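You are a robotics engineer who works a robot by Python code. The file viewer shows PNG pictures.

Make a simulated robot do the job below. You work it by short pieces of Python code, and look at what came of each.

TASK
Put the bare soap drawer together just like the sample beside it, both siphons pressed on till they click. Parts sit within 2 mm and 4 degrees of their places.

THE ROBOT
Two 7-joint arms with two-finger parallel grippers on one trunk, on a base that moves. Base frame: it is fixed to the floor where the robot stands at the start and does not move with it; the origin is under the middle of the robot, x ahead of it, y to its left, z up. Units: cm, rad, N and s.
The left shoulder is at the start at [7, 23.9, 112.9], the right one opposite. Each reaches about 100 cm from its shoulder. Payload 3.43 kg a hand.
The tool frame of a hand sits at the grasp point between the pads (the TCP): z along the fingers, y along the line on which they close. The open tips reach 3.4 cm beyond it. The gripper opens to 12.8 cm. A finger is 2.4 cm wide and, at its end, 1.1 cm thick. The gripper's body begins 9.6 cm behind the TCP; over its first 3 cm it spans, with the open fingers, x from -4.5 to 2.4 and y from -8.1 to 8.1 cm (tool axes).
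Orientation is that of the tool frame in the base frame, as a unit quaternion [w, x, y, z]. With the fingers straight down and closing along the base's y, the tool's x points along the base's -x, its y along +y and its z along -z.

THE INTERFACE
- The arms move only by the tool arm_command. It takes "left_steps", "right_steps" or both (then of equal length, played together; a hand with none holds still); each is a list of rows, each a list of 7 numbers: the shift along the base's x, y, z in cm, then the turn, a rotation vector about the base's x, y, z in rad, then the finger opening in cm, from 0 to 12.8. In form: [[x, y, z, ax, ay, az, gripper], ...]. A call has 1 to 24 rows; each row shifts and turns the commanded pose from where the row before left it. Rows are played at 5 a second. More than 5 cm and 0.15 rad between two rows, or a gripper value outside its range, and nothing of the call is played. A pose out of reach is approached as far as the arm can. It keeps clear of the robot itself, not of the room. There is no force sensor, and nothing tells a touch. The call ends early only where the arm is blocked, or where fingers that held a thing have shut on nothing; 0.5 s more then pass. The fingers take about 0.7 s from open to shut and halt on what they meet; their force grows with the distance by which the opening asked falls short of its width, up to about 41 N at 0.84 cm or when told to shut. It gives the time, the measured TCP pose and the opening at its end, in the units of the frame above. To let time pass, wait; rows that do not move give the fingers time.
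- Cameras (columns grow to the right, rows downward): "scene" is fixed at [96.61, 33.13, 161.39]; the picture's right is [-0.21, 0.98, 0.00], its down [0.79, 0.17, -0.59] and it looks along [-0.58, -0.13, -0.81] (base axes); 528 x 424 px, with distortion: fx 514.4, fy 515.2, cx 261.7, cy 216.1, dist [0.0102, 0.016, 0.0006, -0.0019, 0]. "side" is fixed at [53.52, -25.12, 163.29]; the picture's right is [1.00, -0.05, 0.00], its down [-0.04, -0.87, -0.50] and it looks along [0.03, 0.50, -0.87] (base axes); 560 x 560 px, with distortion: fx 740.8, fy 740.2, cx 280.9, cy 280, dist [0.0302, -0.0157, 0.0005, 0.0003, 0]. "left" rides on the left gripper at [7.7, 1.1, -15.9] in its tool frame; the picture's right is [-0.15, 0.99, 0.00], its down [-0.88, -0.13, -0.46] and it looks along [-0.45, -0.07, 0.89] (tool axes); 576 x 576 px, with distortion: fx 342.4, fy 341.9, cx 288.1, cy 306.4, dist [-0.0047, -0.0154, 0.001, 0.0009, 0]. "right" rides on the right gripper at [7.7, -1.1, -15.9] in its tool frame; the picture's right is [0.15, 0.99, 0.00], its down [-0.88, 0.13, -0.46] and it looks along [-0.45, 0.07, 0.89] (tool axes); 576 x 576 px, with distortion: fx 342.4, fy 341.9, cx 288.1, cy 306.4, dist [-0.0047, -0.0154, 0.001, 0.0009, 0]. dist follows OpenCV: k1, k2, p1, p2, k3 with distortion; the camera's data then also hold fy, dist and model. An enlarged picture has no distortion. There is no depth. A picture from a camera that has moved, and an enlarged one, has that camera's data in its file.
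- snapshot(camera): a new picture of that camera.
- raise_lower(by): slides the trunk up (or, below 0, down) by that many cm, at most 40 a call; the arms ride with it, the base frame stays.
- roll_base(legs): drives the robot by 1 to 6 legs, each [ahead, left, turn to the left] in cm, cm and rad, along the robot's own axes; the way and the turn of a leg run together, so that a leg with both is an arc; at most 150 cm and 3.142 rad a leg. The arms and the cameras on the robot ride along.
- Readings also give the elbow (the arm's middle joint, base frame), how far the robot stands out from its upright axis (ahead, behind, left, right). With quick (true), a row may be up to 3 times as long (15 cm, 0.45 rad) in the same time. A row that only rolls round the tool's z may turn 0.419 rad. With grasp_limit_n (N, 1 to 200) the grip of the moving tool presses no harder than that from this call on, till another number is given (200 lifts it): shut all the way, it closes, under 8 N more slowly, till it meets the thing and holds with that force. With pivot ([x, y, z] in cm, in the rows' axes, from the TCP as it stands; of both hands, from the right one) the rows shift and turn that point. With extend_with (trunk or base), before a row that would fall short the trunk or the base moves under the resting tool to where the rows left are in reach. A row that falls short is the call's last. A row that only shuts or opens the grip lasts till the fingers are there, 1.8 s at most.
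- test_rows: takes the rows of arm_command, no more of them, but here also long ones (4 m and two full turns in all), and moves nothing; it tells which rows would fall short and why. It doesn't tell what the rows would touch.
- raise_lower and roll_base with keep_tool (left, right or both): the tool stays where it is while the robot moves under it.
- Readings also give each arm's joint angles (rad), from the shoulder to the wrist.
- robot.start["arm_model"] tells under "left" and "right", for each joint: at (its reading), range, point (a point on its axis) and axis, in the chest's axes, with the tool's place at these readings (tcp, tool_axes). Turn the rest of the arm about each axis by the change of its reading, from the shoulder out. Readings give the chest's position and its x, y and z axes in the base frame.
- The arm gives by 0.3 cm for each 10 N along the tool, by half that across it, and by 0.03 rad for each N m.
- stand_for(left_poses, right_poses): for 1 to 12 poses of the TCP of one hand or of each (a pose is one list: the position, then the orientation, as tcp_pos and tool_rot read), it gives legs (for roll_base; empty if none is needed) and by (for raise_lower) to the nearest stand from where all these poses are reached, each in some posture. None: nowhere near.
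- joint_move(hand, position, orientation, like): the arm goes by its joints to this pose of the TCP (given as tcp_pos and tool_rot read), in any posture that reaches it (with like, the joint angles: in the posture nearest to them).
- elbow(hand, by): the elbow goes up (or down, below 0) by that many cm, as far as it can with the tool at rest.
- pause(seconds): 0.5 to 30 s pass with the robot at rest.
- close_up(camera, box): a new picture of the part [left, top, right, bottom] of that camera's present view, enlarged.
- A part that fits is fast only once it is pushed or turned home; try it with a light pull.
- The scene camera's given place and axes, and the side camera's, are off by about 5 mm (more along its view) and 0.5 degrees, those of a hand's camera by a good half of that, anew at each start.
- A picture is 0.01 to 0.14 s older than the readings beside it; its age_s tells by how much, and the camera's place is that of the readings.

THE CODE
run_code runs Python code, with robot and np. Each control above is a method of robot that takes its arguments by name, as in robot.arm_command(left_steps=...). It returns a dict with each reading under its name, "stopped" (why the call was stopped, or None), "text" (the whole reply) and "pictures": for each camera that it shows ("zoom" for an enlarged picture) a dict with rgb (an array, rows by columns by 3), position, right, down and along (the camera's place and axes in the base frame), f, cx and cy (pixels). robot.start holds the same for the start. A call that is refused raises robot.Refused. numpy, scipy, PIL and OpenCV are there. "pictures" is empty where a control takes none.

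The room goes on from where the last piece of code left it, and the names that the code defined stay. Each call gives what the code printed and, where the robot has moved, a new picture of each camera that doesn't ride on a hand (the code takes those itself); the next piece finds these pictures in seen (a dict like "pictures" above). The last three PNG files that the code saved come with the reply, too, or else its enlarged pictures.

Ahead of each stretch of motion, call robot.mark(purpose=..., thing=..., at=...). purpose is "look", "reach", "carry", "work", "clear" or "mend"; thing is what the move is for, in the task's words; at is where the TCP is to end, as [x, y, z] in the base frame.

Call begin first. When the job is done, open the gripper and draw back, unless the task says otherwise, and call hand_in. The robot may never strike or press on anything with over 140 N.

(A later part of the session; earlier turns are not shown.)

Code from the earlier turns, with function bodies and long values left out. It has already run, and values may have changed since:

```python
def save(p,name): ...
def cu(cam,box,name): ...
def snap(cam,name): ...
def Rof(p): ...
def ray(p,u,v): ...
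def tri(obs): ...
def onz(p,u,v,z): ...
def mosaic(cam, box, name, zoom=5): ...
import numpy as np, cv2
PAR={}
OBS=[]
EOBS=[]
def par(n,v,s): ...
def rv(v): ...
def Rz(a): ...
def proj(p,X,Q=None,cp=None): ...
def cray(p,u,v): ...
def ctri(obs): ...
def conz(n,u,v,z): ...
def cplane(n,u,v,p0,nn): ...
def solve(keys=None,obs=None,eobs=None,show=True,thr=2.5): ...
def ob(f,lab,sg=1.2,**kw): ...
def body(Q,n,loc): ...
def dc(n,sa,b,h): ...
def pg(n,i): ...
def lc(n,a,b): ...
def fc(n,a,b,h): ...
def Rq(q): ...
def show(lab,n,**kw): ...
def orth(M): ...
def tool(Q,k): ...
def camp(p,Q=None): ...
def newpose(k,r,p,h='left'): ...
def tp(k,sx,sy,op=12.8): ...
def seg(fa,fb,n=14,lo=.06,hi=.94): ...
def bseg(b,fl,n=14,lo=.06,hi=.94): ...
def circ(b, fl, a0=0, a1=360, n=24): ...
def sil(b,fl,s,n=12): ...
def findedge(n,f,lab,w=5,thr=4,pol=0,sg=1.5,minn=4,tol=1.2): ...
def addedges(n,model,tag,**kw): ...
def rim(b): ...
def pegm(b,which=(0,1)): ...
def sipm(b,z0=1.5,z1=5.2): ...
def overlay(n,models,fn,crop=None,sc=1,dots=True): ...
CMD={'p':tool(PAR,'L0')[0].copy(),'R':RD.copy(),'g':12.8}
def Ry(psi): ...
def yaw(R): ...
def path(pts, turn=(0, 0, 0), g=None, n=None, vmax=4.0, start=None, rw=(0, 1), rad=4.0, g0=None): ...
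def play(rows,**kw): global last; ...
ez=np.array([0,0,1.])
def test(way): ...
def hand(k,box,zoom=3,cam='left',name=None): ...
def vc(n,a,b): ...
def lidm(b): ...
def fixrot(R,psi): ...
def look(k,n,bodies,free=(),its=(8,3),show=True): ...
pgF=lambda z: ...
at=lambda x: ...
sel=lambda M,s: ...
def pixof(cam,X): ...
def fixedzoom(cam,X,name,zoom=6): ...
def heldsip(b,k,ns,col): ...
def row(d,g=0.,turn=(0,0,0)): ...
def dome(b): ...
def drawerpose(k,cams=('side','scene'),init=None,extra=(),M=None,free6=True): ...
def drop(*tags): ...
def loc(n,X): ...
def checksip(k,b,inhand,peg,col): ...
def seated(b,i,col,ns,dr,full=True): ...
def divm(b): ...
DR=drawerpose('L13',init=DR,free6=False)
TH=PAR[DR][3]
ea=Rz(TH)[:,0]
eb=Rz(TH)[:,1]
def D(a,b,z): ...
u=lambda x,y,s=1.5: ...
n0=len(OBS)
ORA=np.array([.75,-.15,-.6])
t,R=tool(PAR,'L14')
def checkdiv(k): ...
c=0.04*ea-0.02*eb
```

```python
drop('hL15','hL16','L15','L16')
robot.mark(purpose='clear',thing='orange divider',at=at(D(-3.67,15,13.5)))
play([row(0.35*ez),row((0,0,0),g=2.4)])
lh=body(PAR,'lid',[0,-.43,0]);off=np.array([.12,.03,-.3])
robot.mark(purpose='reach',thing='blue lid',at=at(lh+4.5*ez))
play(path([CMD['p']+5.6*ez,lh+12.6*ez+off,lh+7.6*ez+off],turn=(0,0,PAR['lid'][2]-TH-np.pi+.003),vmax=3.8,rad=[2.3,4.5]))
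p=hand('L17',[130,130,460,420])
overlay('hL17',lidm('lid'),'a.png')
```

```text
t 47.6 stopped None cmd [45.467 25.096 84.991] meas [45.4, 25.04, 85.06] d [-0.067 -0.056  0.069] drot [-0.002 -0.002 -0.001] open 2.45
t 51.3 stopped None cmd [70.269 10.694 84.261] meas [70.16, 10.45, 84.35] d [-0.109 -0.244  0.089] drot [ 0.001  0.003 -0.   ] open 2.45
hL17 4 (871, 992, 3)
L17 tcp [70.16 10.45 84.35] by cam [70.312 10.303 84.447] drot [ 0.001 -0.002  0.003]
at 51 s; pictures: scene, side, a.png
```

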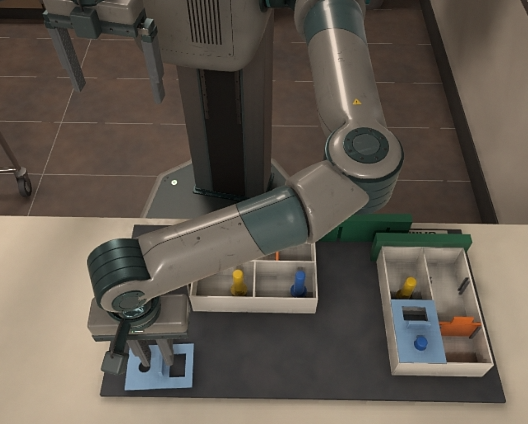

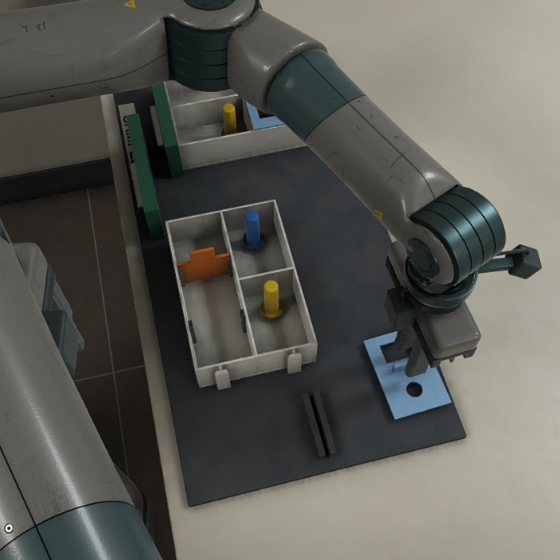

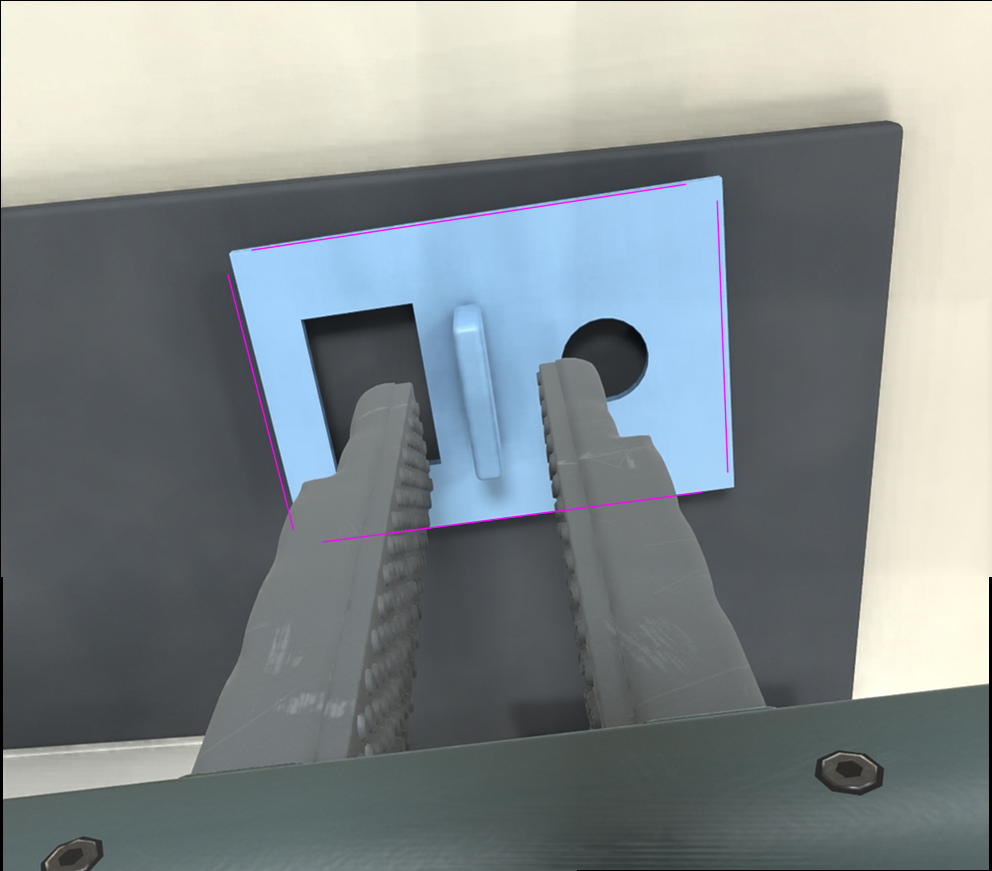

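```python
DR=drawerpose('L17',init=DR,free6=False);TH=PAR[DR][3];ea=Rz(TH)[:,0];eb=Rz(TH)[:,1]
for n,s in [('sd1','e0 e1 e3'),('sc1','e1 e2'),('hL13','e0 e3'),('hL8','e0')]: addedges(n,sel(lidm('lid'),s),'lid',w=3,pol=-1)
look('L17','hL17',[('lid',lidm('lid'),{'pol':-1})],show=False)
solve(keys=['lid','ld','L17'],obs=[o for o in OBS if o[4] in('lA','lB','lC','lD')],eobs=[e for e in EOBS if e[5].startswith('lid:')])
t,R=tool(PAR,'L17');print(loc('lid',t),fixrot(R,PAR['lid'][2]))
hs=[loc('lid',conz('hL17',*q,PAR['mat'][0]+2.75)) for q in [(469,332),(488,478)]];print(hs)
goal=body(PAR,'lid',[0,-.42,4.5])
rows1=path([CMD['p']+goal-t],turn=fixrot(R,PAR['lid'][2])*.7,g=1.8,n=4)
play(rows1)
play([row((0,0,0))],grasp_limit_n=25)
if 0.3<last['left_opening']<0.8:
    L=4.5;off=np.array([.15,.1,-.25]);tot=TH-PAR['lid'][2]
    robot.mark(purpose='carry',thing='blue lid',at=at(D(3.67,16,L+4.8)))
    rows=path([CMD['p']+9.6*ez-3*ea,D(3.67,16,L+9.6)+off,D(3.67,16,L+8.0)+off],vmax=3.6,rad=[6,1.6],n=24)
    w=np.r_[0.02,.1,np.full(20,.148),.1,.04];w=w/w.sum()*tot;print(len(rows),abs(w).max())
    for r_,a in zip(rows,w): r_[5]=float(a)
    play(rows)
    p=hand('L18',[0,60,520,420],zoom=3)
    t,R=tool(PAR,'L18');par('hl',[*(t+R@[0,.42,L]),yaw(R),0,0],[.5,.5,.5,.03,.03,.03])
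    overlay('hL18',rim(DR)+lidm('hl'),'a.png',sc=.8)
    fixedzoom('side',D(3.67,16,7),'sdL18',zoom=4.5);fixedzoom('scene',D(3.67,16,7),'scL18',zoom=5)
    overlay('sdL18',lidm('hl'),'b.png',sc=1.5);overlay('scL18',lidm('hl'),'c.png',sc=1.5)
```

```text
sideL17 4 (1016, 902, 3)
sceneL17 4 (587, 744, 3)
  edge sideL17 dL17:L3 2.48 0.13
  edge sceneL17 dL17:R0 2.16 0.07
rms 0.42098915133205567
  edge sideL17 dL17:L3 2.48 0.14
  edge sceneL17 dL17:R0 2.16 0.09
rms 0.42306763164434236
dL17 [51.8267 11.0102 76.9606  0.1912  0.      0.    ] +- [0.006 0.003 0.    0.    0.    0.   ]
  edge sideL17 dL17:L3 0.9 0.53
  edge sceneL17 dL17:R0 2.13 0.09
rms 0.2794073733485195
  edge hL17 lid:e1 -1.46 0.11
rms 0.4571265734333291
  edge hL17 lid:e1 -1.46 0.09
rms 0.45912982815097036
lid [70.2457 10.2332  3.3928] +- [0.006 0.006 0.001]
ld [3.6817 5.4194 0.8243] +- [0.005 0.006 0.013]
L17 [-0.0812  0.1024  0.0589  0.001  -0.0004 -0.0009] +- [0.018 0.017 0.028 0.002 0.002 0.001]
  big l1 lA [-3.144  0.164]
rms 0.34719346506945287
[ 0.027 -0.26   7.497] [-0.003  0.001  0.002]
[array([-1.635, -0.33 ,  2.75 ]), array([ 1.729, -0.412,  2.75 ])]
t 52.6 stopped None cmd [70.256 10.855 81.264] meas [70.23, 10.77, 81.66] d [-0.026 -0.085  0.396] drot [ 0.003  0.004 -0.002] open 1.84
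t 54.0 stopped None cmd [70.256 10.855 81.264] meas [70.24, 10.76, 81.63] d [-0.016 -0.095  0.366] drot [ 0.004  0.002 -0.004] open 0.5
24 0.14715483240645919
t 60.1 stopped None cmd [52.539 27.516 89.211] meas [52.34, 27.39, 89.31] d [-0.199 -0.126  0.099] drot [-0.     0.003  0.002] open 0.5
hL18 6 (1093, 1572, 3)
L18 tcp [52.34 27.39 89.31] by cam [52.313 27.48  89.299] drot [-0.001 -0.    -0.   ]
at 60 s; pictures: scene, side, a.png, b.png, c.png
```

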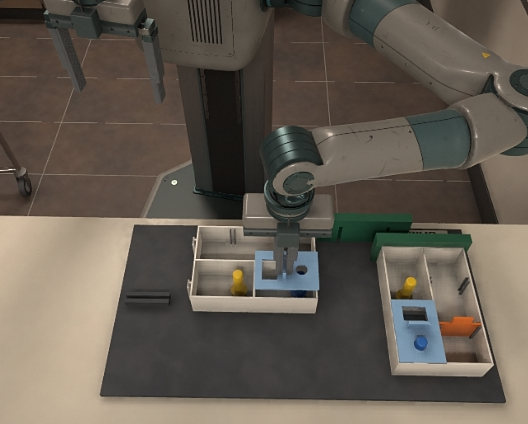

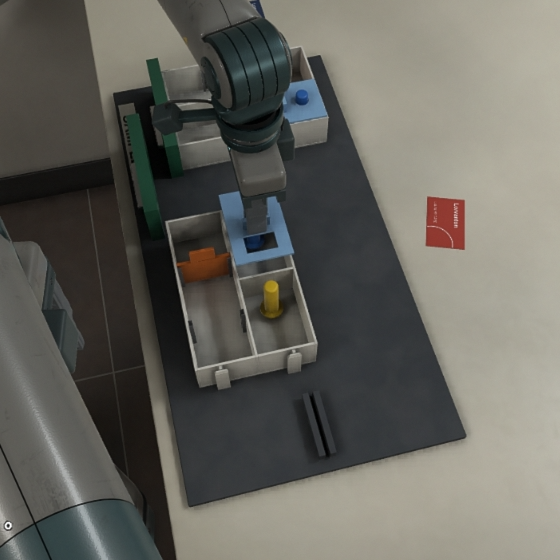

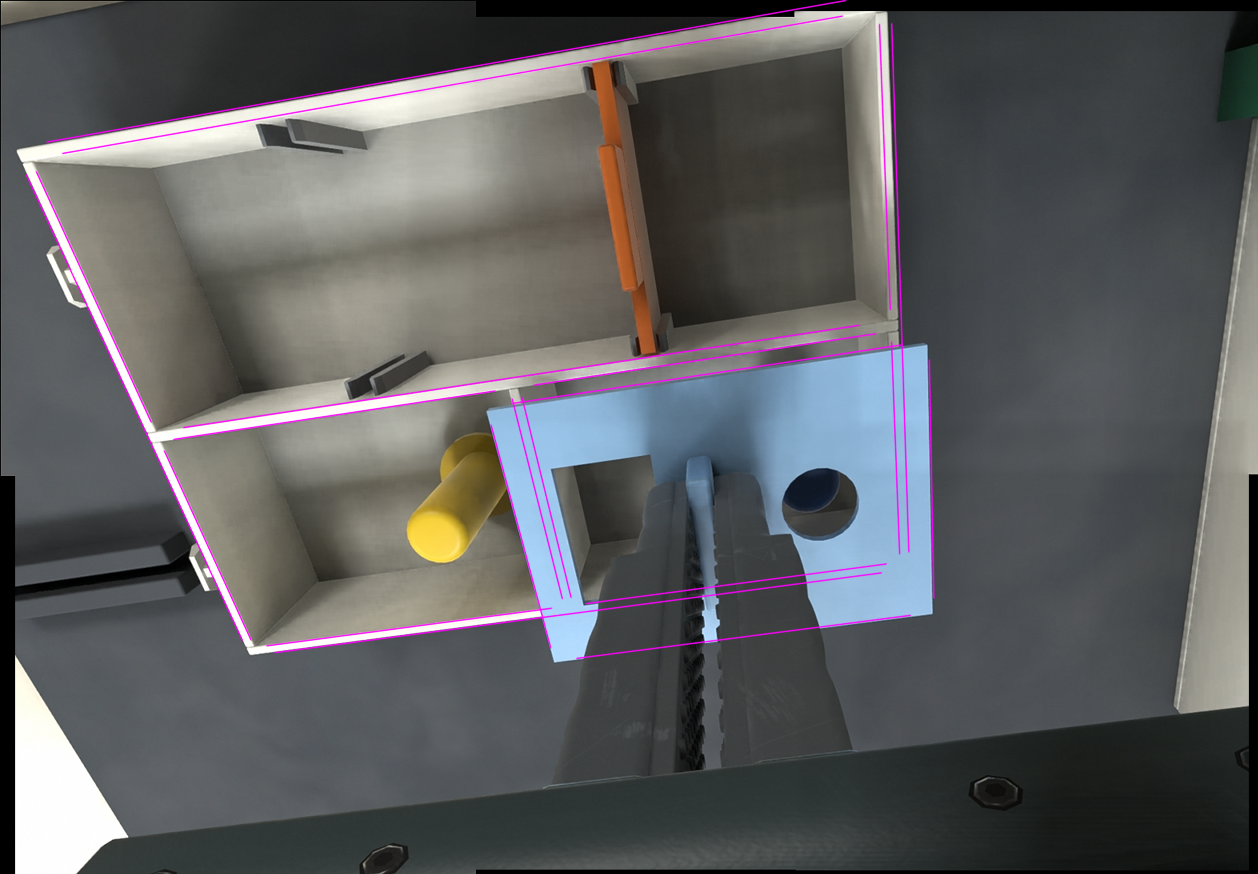

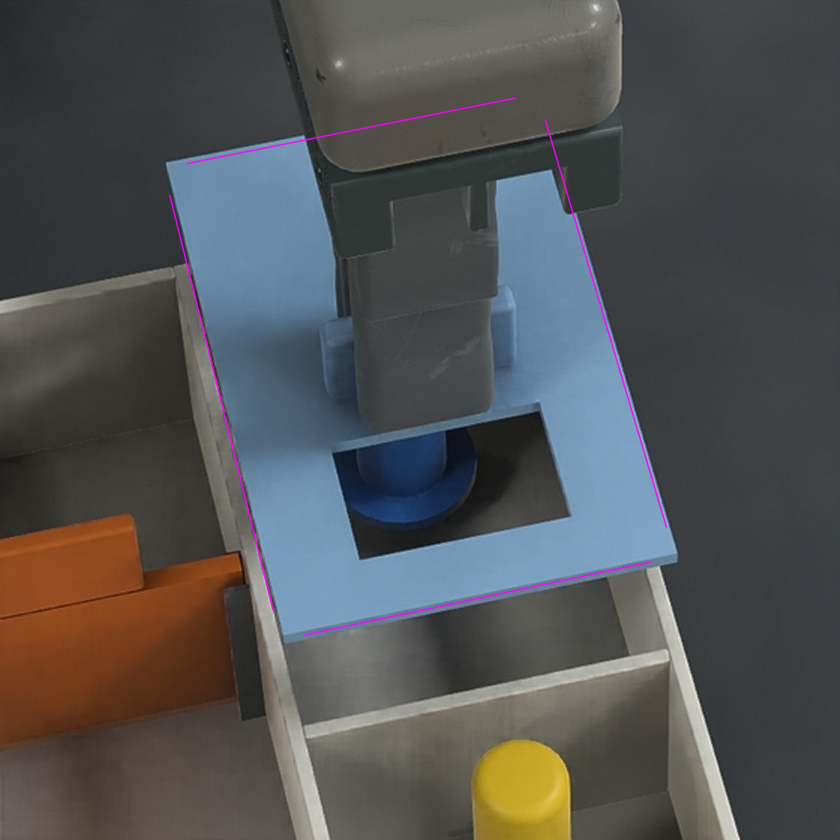

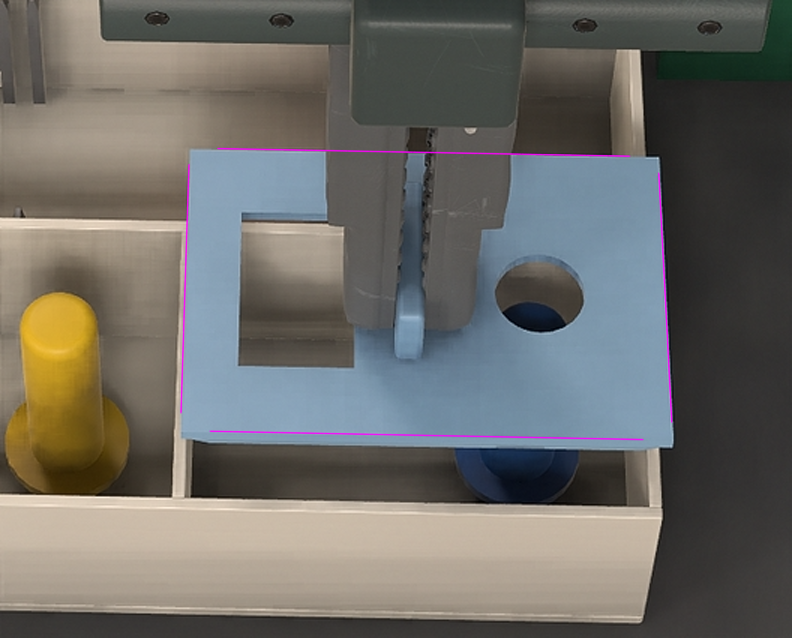

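```python
LB=np.array([-.72,.02,.7])
def fitlid(b,views,its=(5,3)):
    for w in its:
        for n,s in views: addedges(n,sel(lidm(b),s),b,w=w,pol=LB,thr=3,minn=5)
        solve(keys=[b],obs=[],eobs=[e for e in EOBS if e[5].startswith(b+':')],show=w==its[-1])
par('sl',[*body(PAR,'sa',[3.67,16.42,4.8]),PAR['sa'][2],0,0],[.5,.5,.5,.03,.002,.002])
fitlid('sl',[('sd2','e0 e3 e2'),('sc2','e0 e3'),('l2','e1 e2 e3')]);print('sample lid',loc('sa',PAR['sl'][:3]),PAR['sl'][3]-PAR['sa'][2])
look('L18','hL18',[(DR,sel(rim(DR),'o0 o1 o2 o3 F3 F2 L0'),dict(thr=6,minn=6))],its=(10,3),show=False)
fitlid('hl',[('sdL18','e1 e2 e3'),('scL18','e0 e2 e3'),('hL18','e0 e1 e2')])
print('lid',loc(DR,PAR['hl'][:3]),PAR['hl'][3]-TH)
t,R=tool(PAR,'L18');lin=(PAR['hl'][:3]-t)@R;print(loc(DR,t),fixrot(R,TH),lin)
overlay('hL18',rim(DR)+lidm('hl'),'a.png',sc=.8)
p=mosaic('right',[440,300,576,420],'r18',zoom=5);save(p,'b.png')
```

```text
rms 0.15993516674495747
sl [57.0952 50.7753 81.8184 -1.3747 -0.0001 -0.0009] +- [0.006 0.007 0.013 0.002 0.002 0.002]
rms 0.1596504185902791
sample lid [ 3.676 16.376  4.858] -5.6019238789728476e-05
rms 0.19514809553080079
rms 0.19334891331259108
rms 0.1807833937019644
hl [52.2765 27.888  84.8833  0.1927  0.0056  0.0066] +- [0.006 0.005 0.013 0.002 0.004 0.005]
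rms 0.17684168199993094
lid [ 3.649 16.485  7.923] 0.00146732316411341
[ 3.602 16.096 12.454] [-0.001 -0.005 -0.001] [-0.069  0.382  4.531]
r18 4 (603, 681, 3)
at 60 s; pictures: a.png, b.png
```

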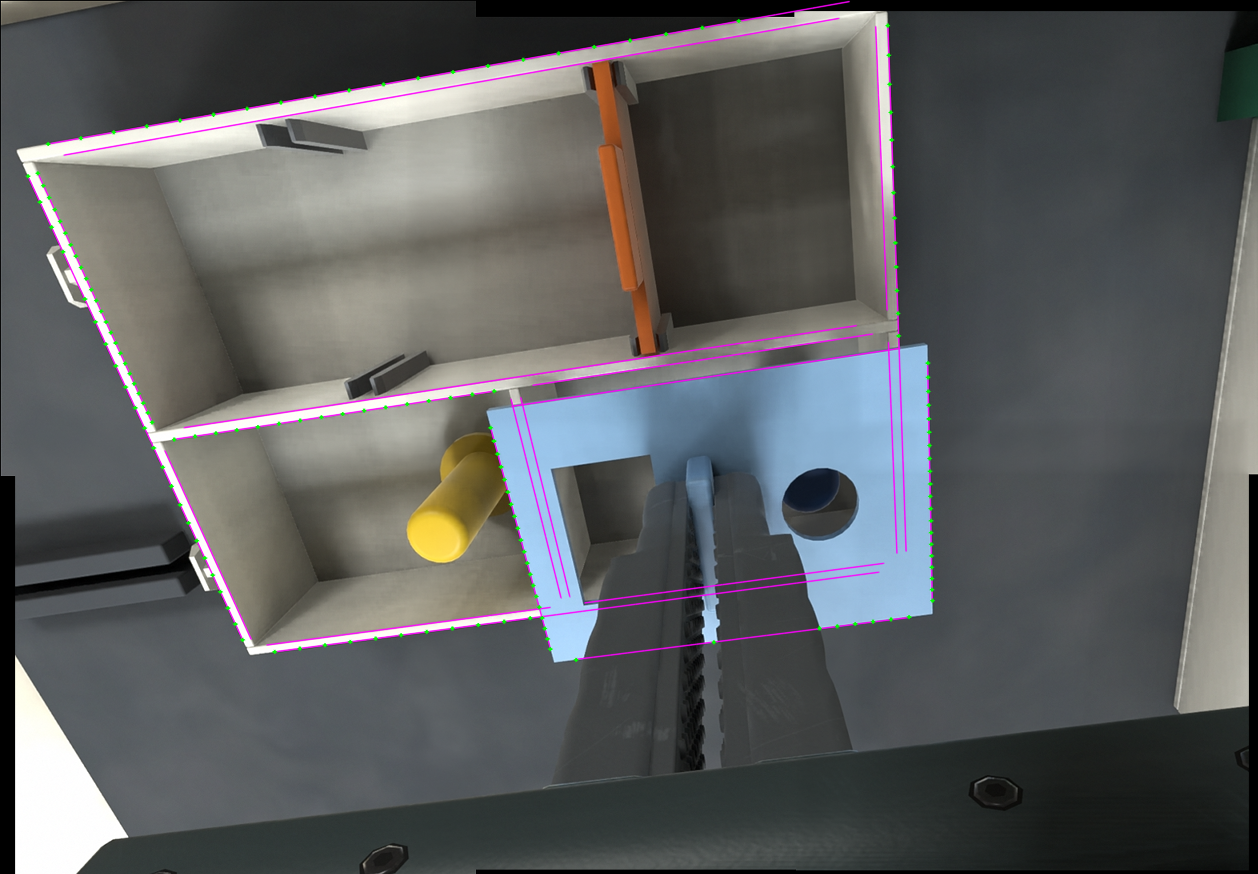

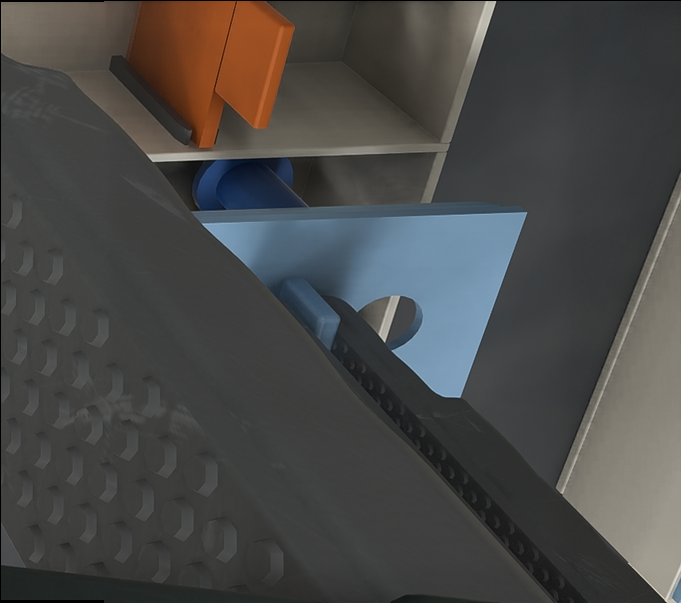

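```python
c=0.005*ea-0.08*eb
play([row(c-0.3*ez,turn=(-.002,-.005,-.001)),row(-0.55*ez),row(-0.6*ez),row(-0.6*ez),row(-0.4*ez)])
def checklid(k):
    hand(k,[0,60,480,400],zoom=3);n='h'+k
    look(k,n,[(DR,sel(rim(DR),'o0 o1 o2 o3 F3 L0'),dict(thr=6,minn=6))],its=(10,3),show=False)
    t,R=tool(PAR,k);b='l'+k;par(b,[*(t+R@lin),yaw(R),0,0],[.5,.5,.5,.03,.03,.03])
    fixedzoom('side',D(3.67,16,6),'sd'+k,zoom=4.5);fixedzoom('scene',D(3.67,16,6),'sc'+k,zoom=5)
    fitlid(b,[('sd'+k,'e1 e2 e3'),('sc'+k,'e0 e2 e3'),(n,'e0 e1 e2')])
    print('lid',loc(DR,PAR[b][:3]),PAR[b][3]-TH,'by tool',loc(DR,t+R@lin),fixrot(R,TH))
    overlay('sd'+k,[],'b.png',sc=1.3,dots=False);overlay('sc'+k,[],'c.png',sc=1.3,dots=False)
checklid('L19')
```

```text
t 61.8 stopped None cmd [52.559 27.438 86.761] meas [52.34, 27.29, 86.99] d [-0.219 -0.148  0.229] drot [ 0.003 -0.     0.003] open 0.5
hL19 6 (1035, 1451, 3)
L19 tcp [52.34 27.29 86.99] by cam [52.517 27.44  87.014] drot [-0.002  0.001 -0.   ]
rms 0.3455540416571751
rms 0.34952520004691034
rms 0.1285233366284054
lL19 [52.3907 27.729  82.5584  0.1923  0.0047 -0.0016] +- [0.006 0.005 0.013 0.002 0.004 0.005]
rms 0.13066163331767927
lid [ 3.731 16.307  5.598] 0.0010880695334108959 by tool [ 3.737 16.3    5.583] [-0.001  0.002 -0.   ]
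at 62 s; pictures: scene, side, b.png, c.png
```

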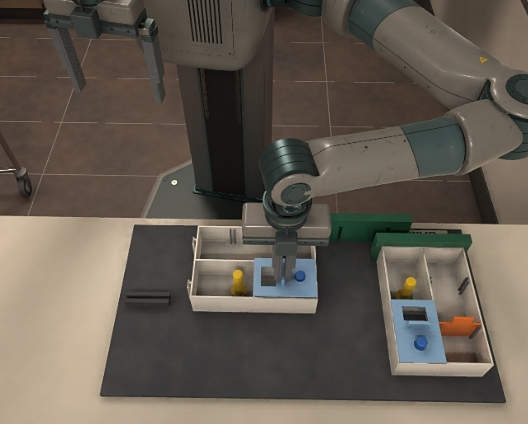

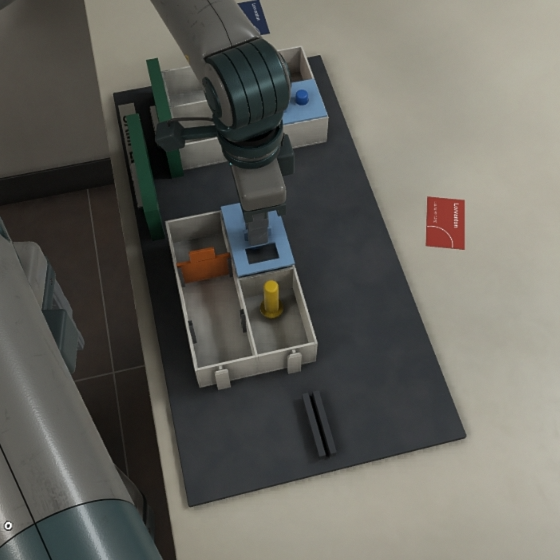

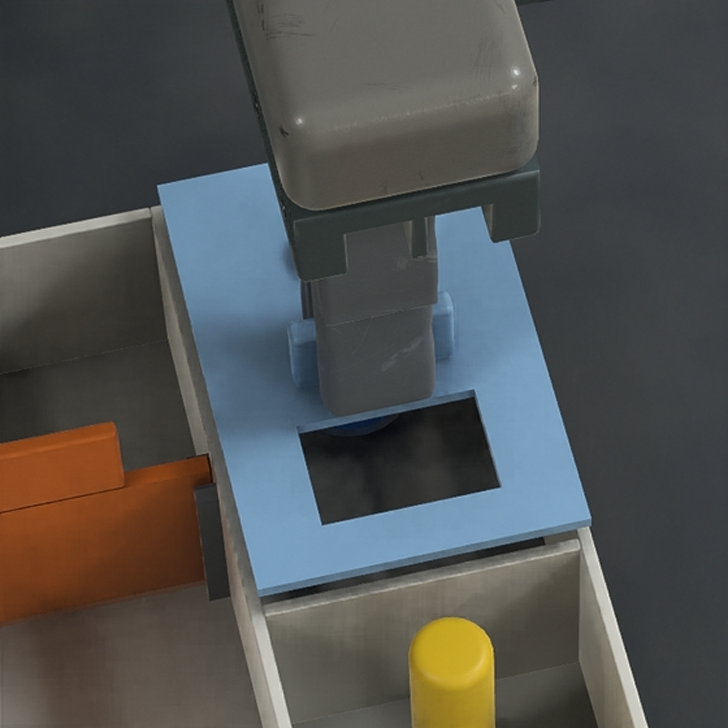

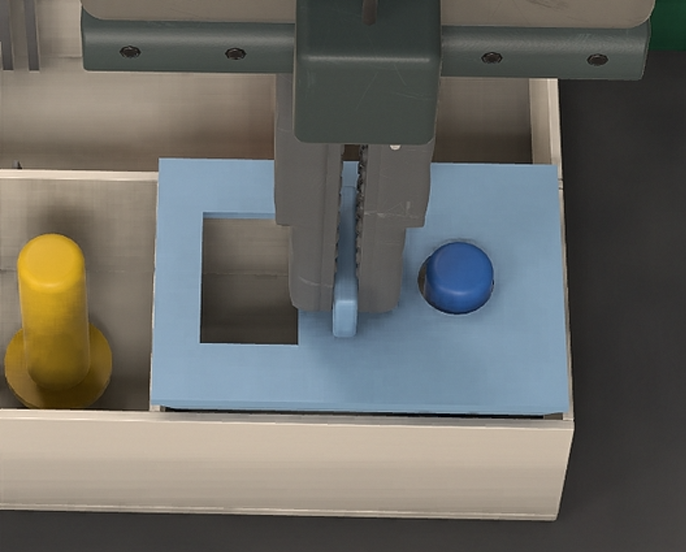

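```python
c=-0.06*ea+0.11*eb
play([row(c-0.05*ez),row(-0.15*ez),row(-0.3*ez),row(-0.3*ez),row(-0.28*ez)])
checklid('L20')
```

```text
t 63.0 stopped None cmd [52.479 27.535 85.681] meas [52.23, 27.37, 86.3] d [-0.249 -0.165  0.619] drot [0.002 0.002 0.001] open 0.5
hL20 6 (1035, 1451, 3)
L20 tcp [52.23 27.37 86.3 ] by cam [52.413 27.422 86.368] drot [-0.001  0.001  0.003]
rms 0.19584764394693285
rms 0.19628618982916735
rms 0.13918993337866029
lL20 [52.2927 27.818  81.7715  0.1919  0.0065  0.0008] +- [0.006 0.005 0.013 0.002 0.004 0.005]
rms 0.14298248492461618
lid [ 3.652 16.413  4.811] 0.0006557654416817771 by tool [ 3.645 16.417  4.828] [-0.001  0.    -0.001]
at 63 s; pictures: scene, side, b.png, c.png
```

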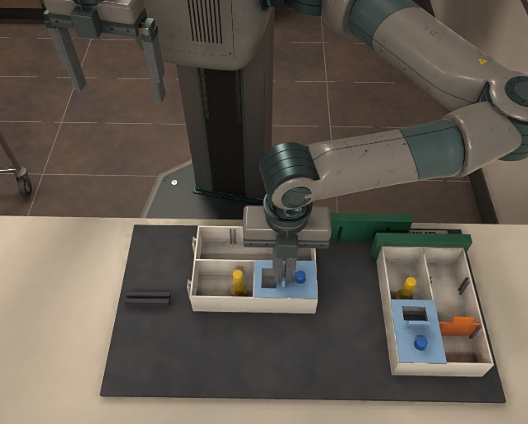

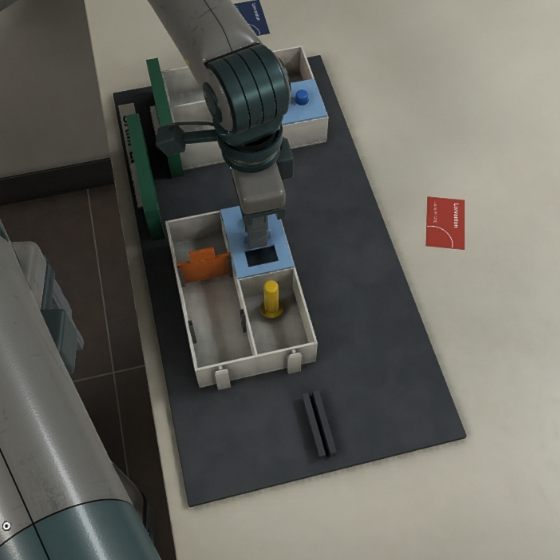

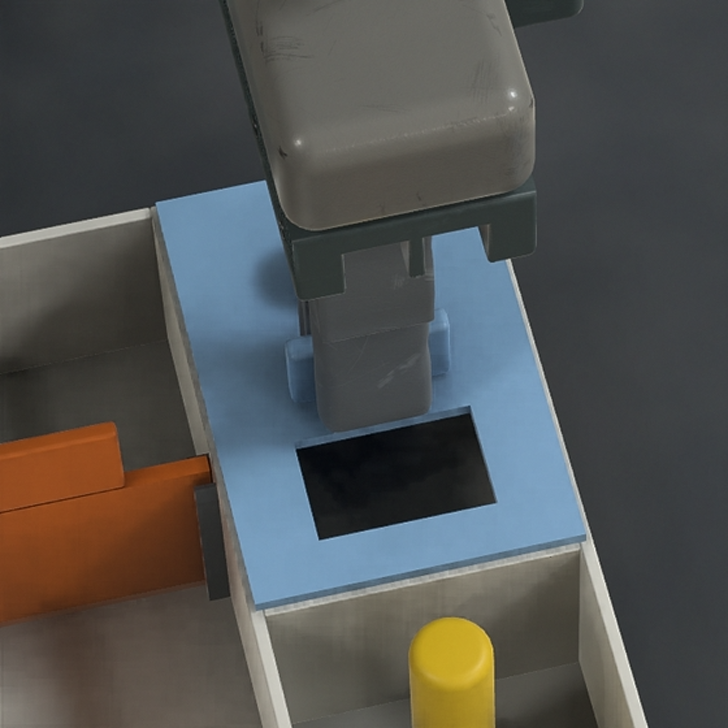

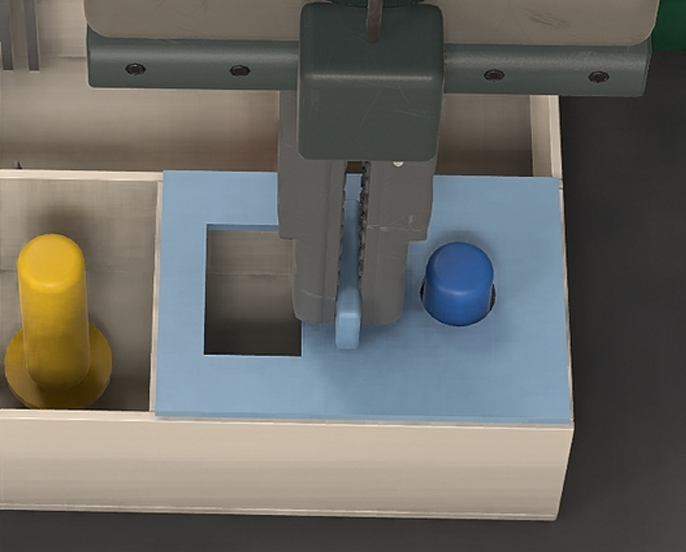

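```python
drop('hL19','hL20','L19','L20','lL19','lL20')
for z in (2.5,3,3.5,4,4.5):
    print(z,[loc('fr',conz('sd2',*q,PAR['mat'][0]+z))[:2] for q in [(166,858),(126,640)]],[loc('sa',conz('sd2',*q,PAR['mat'][0]+z))[:2] for q in [(264,554),(222,358)]])
print(loc('fr',body(PAR,'sa',[8.6,-1.9,0])),loc('fr',D(-7.5,22,0)),PAR['fr'],PAR['fd'])
fg=body(PAR,'fr',[0,-.9,0]);off=np.array([.15,.1,-.3]);HF=PAR['fr'][2]+np.pi
rows=path([CMD['p']+4.6*ez,fg+13.2*ez+off,fg+11.6*ez+off],turn=(0,0,HF-TH),vmax=3.5,rad=[2.0,1.5],rw=(.2,1),g=3.4)
print(len(rows),robot.test_rows(left_steps=rows)['text'])
p=mosaic('side',[105,85,215,250],'sd21',zoom=5);save(p,'a.png')
p=mosaic('right',[490,215,576,300],'r21',zoom=6);save(p,'b.png')
```

```text
2.5 [array([ 4.298, -2.681]), array([-3.595, -2.675])] [array([ 4.275, -2.81 ]), array([-3.576, -2.818])]
3 [array([ 4.673, -2.649]), array([-3.173, -2.643])] [array([ 4.71 , -2.805]), array([-3.094, -2.813])]
3.5 [array([ 5.049, -2.618]), array([-2.751, -2.612])] [array([ 5.146, -2.8  ]), array([-2.612, -2.808])]
4 [array([ 5.424, -2.586]), array([-2.329, -2.58 ])] [array([ 5.581, -2.795]), array([-2.13 , -2.803])]
4.5 [array([ 5.799, -2.555]), array([-1.906, -2.548])] [array([ 6.016, -2.79 ]), array([-1.648, -2.798])]
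[-1.452  2.6    0.   ] [9.566 0.582 0.   ] [37.859 40.456 -1.376] [8.591 1.795 6.831]
16 every row is in reach
sd21 2 (824, 560, 3)
r21 1 (576, 576, 3)
at 63 s; pictures: scene, side, a.png, b.png
```

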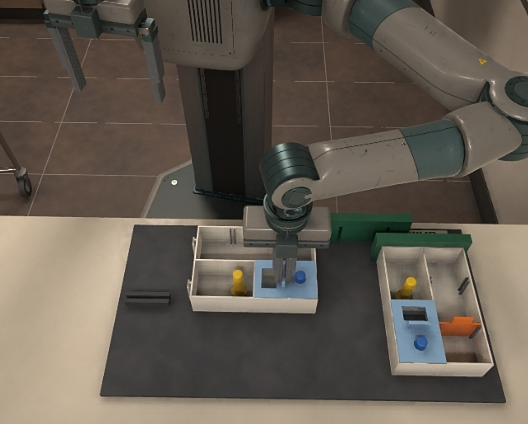

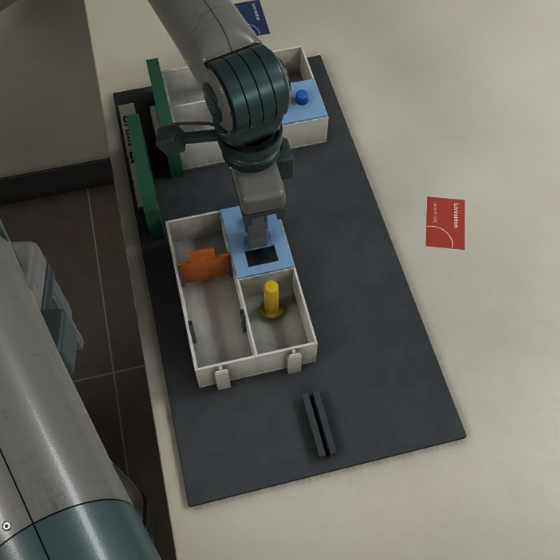

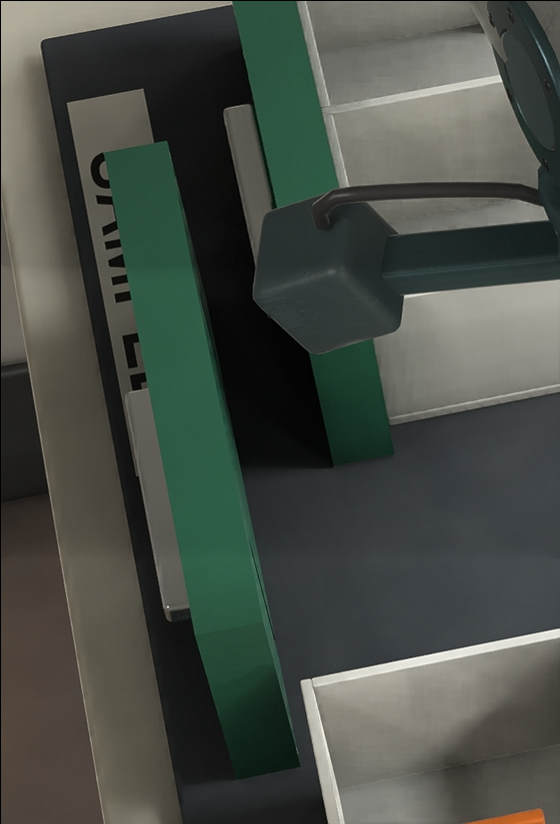

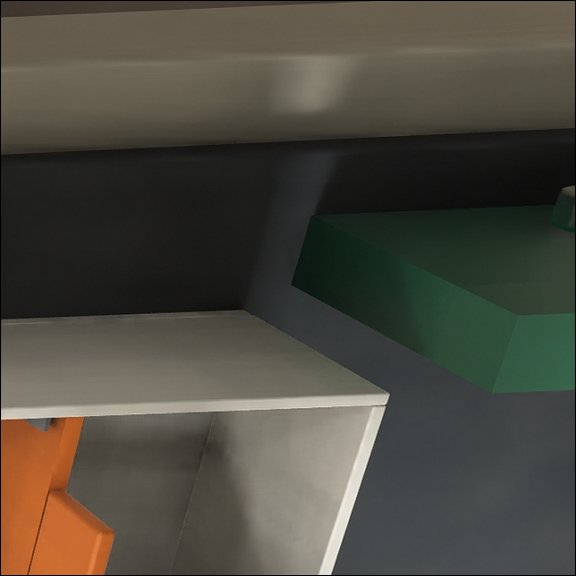

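```python
robot.mark(purpose='clear',thing='blue lid',at=at(D(3.67,16,13.5)))
play([row(0.38*ez),row((0,0,0),g=1.35)])
robot.mark(purpose='reach',thing='green drawer front',at=at(fg+9.0*ez))
rows=path([CMD['p']+4.4*ez,fg+13.3*ez+off,fg+11.7*ez+off],turn=(0,0,HF-TH),vmax=3.5,rad=[1.8,1.5],rw=(.22,1),g=3.4)
zc=0
for r_ in rows:
    if zc<2.2: r_[6]=1.35
    else: break
    zc+=r_[2]
play(rows)
def frm(b):
    M=[]
    def P(Q,a,c,h): return (a*Q['fd'][0],-c*Q['fd'][1],h*Q['fd'][2])
    for h in (0,1):
        for c in (0,1): M.append(('x%d%d'%(c,h),bseg(b,lambda Q,c=c,h=h:(P(Q,-1,c,h),P(Q,1,c,h)),n=30,lo=.03,hi=.97)))
        for a in (1,-1): M.append(('y%s%d'%('R' if a>0 else 'L',h),bseg(b,lambda Q,a=a,h=h:(P(Q,a,0,h),P(Q,a,1,h)),n=8,lo=.12,hi=.88)))
    for a in (1,-1):
        for c in (0,1): M.append(('z%s%d'%('R' if a>0 else 'L',c),bseg(b,lambda Q,a=a,c=c:(P(Q,a,c,0),P(Q,a,c,1)))))
    return M
p=hand('L21',[0,0,420,420]);overlay('hL21',frm('fr')+rim(DR),'a.png',sc=.8)
```

```text
t 63.8 stopped None cmd [52.479 27.535 86.061] meas [52.31, 27.34, 86.24] d [-0.169 -0.195  0.179] drot [0.    0.003 0.001] open 1.26
t 67.8 stopped None cmd [37.126 40.382 88.361] meas [36.88, 40.26, 88.7] d [-0.246 -0.122  0.339] drot [-0.005  0.004  0.001] open 3.39
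hL21 9 (1286, 1288, 3)
L21 tcp [36.88 40.26 88.7 ] by cam [36.908 40.329 88.777] drot [-0.001 -0.003  0.002]
at 68 s; pictures: scene, side, a.png
```

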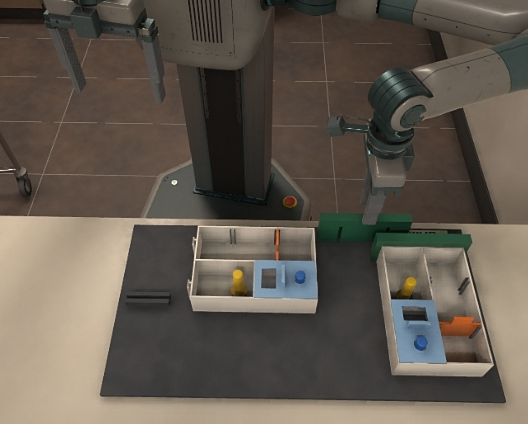

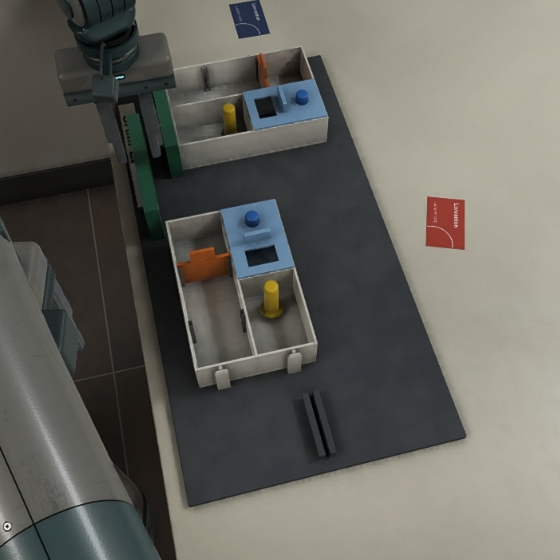

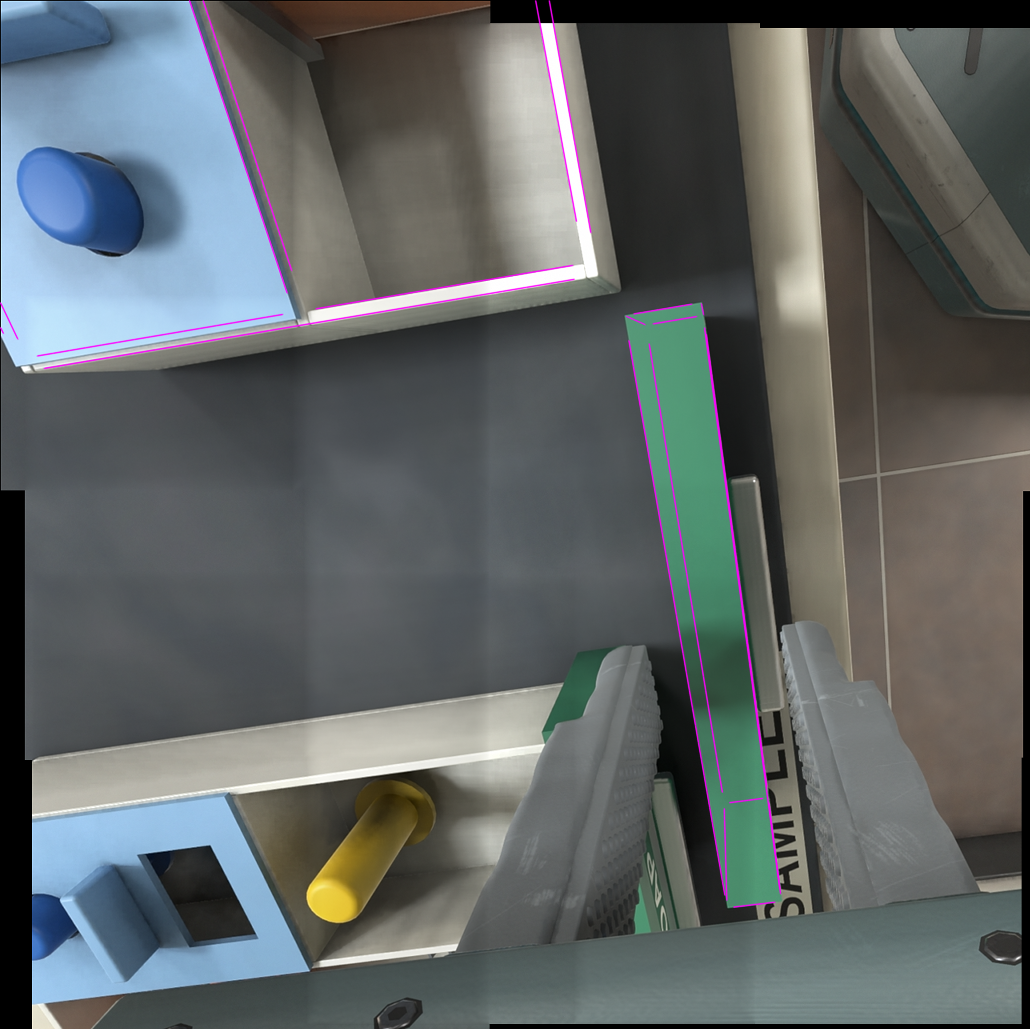

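```python
rim2=lambda b: sel(rim(b),'o0 o1 o2 o3 L0 L2 F0 F1 F3')
DR=drawerpose('L21',init=DR,free6=False,M=rim2);TH=PAR[DR][3];ea=Rz(TH)[:,0];eb=Rz(TH)[:,1]
GR=np.array([-.75,.65,.1])
look('L21','hL21',[(DR,sel(rim(DR),'o2 o3 L2 L3'),dict(thr=6,minn=5))],its=(5,3),show=False)
for w in (4,3):
    addedges('hL21',sel(frm('fr'),'x01 x11 yR1 yL1'),'fr',w=w,pol=GR,thr=2)
    addedges('sd2',sel(frm('fr'),'x11 yL1 yR0 zR0 zR1'),'fr',w=w,pol=GR,thr=1.5)
    addedges('sc2',sel(frm('fr'),'x11'),'fr',w=w,pol=GR,thr=1.5)
    addedges('l1',sel(frm('fr'),'x11 yR1 zR0 x00'),'fr',w=w,pol=GR,thr=1.5)
    addedges('hL14',sel(frm('fr'),'x11 yL1'),'fr',w=w,pol=GR,thr=1.5)
    solve(keys=['fr','fd','L21'],obs=[o for o in OBS if o[4][0]=='f'],eobs=[e for e in EOBS if e[5].startswith('fr:') or e[0]=='hL21'],show=w==3)
t,R=tool(PAR,'L21');HF=PAR['fr'][2]+np.pi;print(loc('fr',t),fixrot(R,HF))
c=PAR['fr'];nn=Rz(c[2])[:,1];p0=np.array([c[0],c[1],0])
for n,u_,v in [('sc2',171,109),('sc2',188,109),('sc2',157,181),('sc2',173,182),('sc2',408,113),('sc2',424,113)]: print('slot',n,loc('fr',cplane(n,u_,v,p0,nn)))
par('sf',[*body(PAR,'sa',[0,-.08,0]),PAR['sa'][2],0,0],[.5,.5,.5,.03,.002,.002])
mosaic('scene',[360,220,490,280],'sc21',zoom=5)
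for w in (5,3):
    addedges('sd2',sel(frm('sf'),'x11 yL1 yR0 zR1'),'sf',w=w,pol=GR,thr=1.5)
    addedges('sc21',sel(frm('sf'),'yL1 zR1 zL0'),'sf',w=w,pol=GR,thr=1.5)
    addedges('l2',sel(frm('sf'),'x11 yR1 zR0'),'sf',w=w,pol=GR,thr=1.5)
    solve(keys=['sf'],obs=[],eobs=[e for e in EOBS if e[5].startswith('sf:')],show=w==3)
print('sample front',loc('sa',PAR['sf'][:3]))
for u_,v in [(692,924),(755,910),(404,992)]: print('rail foot',loc('dr',conz('sd0',u_,v,PAR['mat'][0])))
for u_,v in [(380,207),(393,206),(369,408),(381,407)]: print('rail foot r1',loc('dr',conz('r1',u_,v,PAR['mat'][0])))
overlay('sc21',frm('sf'),'a.png',sc=1.5)
```

```text
sideL21 4 (1016, 902, 3)
sceneL21 4 (587, 744, 3)
  edge sideL21 dL21:o2 -1.28 0.82
rms 0.3104429515475631
  edge sideL21 dL21:o2 -1.28 0.82
rms 0.30852017793301567
dL21 [51.8278 11.0074 76.9606  0.1914  0.      0.    ] +- [0.006 0.004 0.    0.001 0.    0.   ]
  edge sideL21 dL21:o2 -1.28 0.82
rms 0.30797375309614006
rms 0.18472702204004934
rms 0.18396464218575578
  edge sd2 fr:yR0 1.73 0.06
  edge sd2 fr:zR0 -1.59 0.61
rms 0.4627594720467351
fr [37.8679 40.4441 -1.3761] +- [0.007 0.01  0.001]
fd [8.5946 1.8141 6.8359] +- [0.01  0.007 0.012]
L21 [ 0.0117 -0.0114 -0.0052 -0.0003 -0.     -0.0012] +- [0.012 0.014 0.025 0.002 0.002 0.001]
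  edge sd2 fr:yR0 1.72 0.06
rms 0.4344414357817251
[-0.028 -0.975 11.773] [ 0.003 -0.003  0.001]
slot sc2 [ 4.793 -0.     4.939]
slot sc2 [ 4.15  -0.     4.957]
slot sc2 [ 4.724 -0.    -0.02 ]
slot sc2 [ 4.085  0.    -0.073]
slot sc2 [-4.203  0.     4.927]
slot sc2 [-4.806  0.     4.944]
sc21 2 (425, 647, 3)
  edge sd2 sf:yR0 1.91 0.03
rms 0.38186798881595985
sf [40.2807 51.185  77.0605 -1.3753  0.002  -0.0003] +- [0.013 0.01  0.019 0.001 0.002 0.002]
  edge sd2 sf:yR0 1.91 0.03
rms 0.3808122535224826
sample front [-0.002 -0.036  0.1  ]
rail foot [ 3.672 -0.855  0.   ]
rail foot [ 5.3   -0.874 -0.   ]
rail foot [-3.713 -0.874  0.   ]
rail foot r1 [-5.33  -0.816  0.   ]
rail foot r1 [-5.348 -0.327  0.   ]
rail foot r1 [ 3.631 -0.803  0.   ]
rail foot r1 [ 3.607 -0.315  0.   ]
at 68 s; pictures: a.png
```

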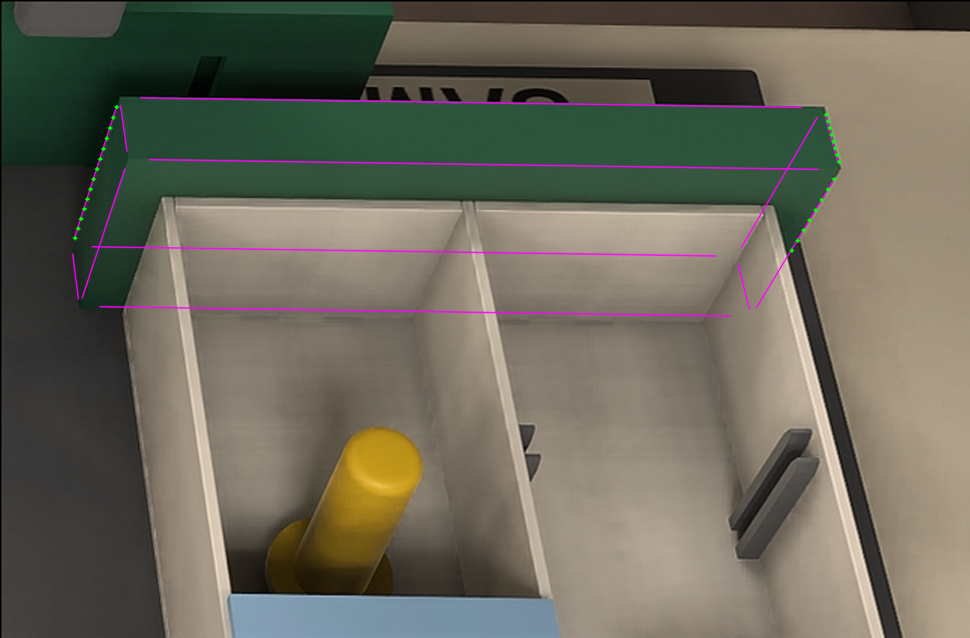

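```python
goal=body(PAR,'fr',[0,-.907,8.98])
play(path([CMD['p']+goal-t],turn=fixrot(R,HF)*.7,g=3.0,n=4))
play([row((0,0,0))],grasp_limit_n=200)
if 1.5<last['left_opening']<2.0:
    L=8.98;off=np.array([.17,.05,-.25])
    robot.mark(purpose='carry',thing='green drawer front',at=at(D(0,-.95,L)))
    rows=path([CMD['p']+10.6*ez,D(0,-1.05,L+10.2)+off,D(0,-1.05,L+6.1)+off],turn=(0,0,TH+np.pi-HF),vmax=3.0,rad=[2.8,3.2],rw=(.3,.95),n=24)
    print(len(rows));play(rows)
    p=hand('L22',[0,0,460,420],zoom=3)
    t,R=tool(PAR,'L22');fin=np.array([0,-.907,L]);par('hf',[*(t+R@fin),yaw(R)%(2*np.pi)-np.pi,0,0],[.5,.5,.5,.03,.03,.03])
    overlay('hL22',rim2(DR)+frm('hf'),'a.png',sc=.8)
    mosaic('side',[170,300,345,410],'sdL22',zoom=5);mosaic('scene',[150,180,240,330],'scL22',zoom=5)
    overlay('sdL22',frm('hf'),'b.png',sc=1.3);overlay('scL22',frm('hf'),'c.png',sc=1.3)
```

```text
t 69.0 stopped None cmd [37.199 40.368 85.568] meas [37.17, 40.14, 85.69] d [-0.029 -0.228  0.122] drot [-0.001  0.004  0.   ] open 3.01
t 69.6 stopped None cmd [37.199 40.368 85.568] meas [37.17, 40.13, 85.68] d [-0.029 -0.238  0.112] drot [-0.001  0.004  0.   ] open 1.69
24
t 74.9 stopped None cmd [52.197 10.027 91.791] meas [52.06, 9.98, 92.08] d [-0.137 -0.047  0.289] drot [0.001 0.001 0.   ] open 1.69
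hL22 9 (1286, 1410, 3)
L22 tcp [52.06  9.98 92.08] by cam [52.171  9.968 92.098] drot [ 0.    -0.001  0.002]
sdL22 2 (560, 874, 3)
scL22 2 (748, 528, 3)
at 75 s; pictures: scene, side, a.png, b.png, c.png
```

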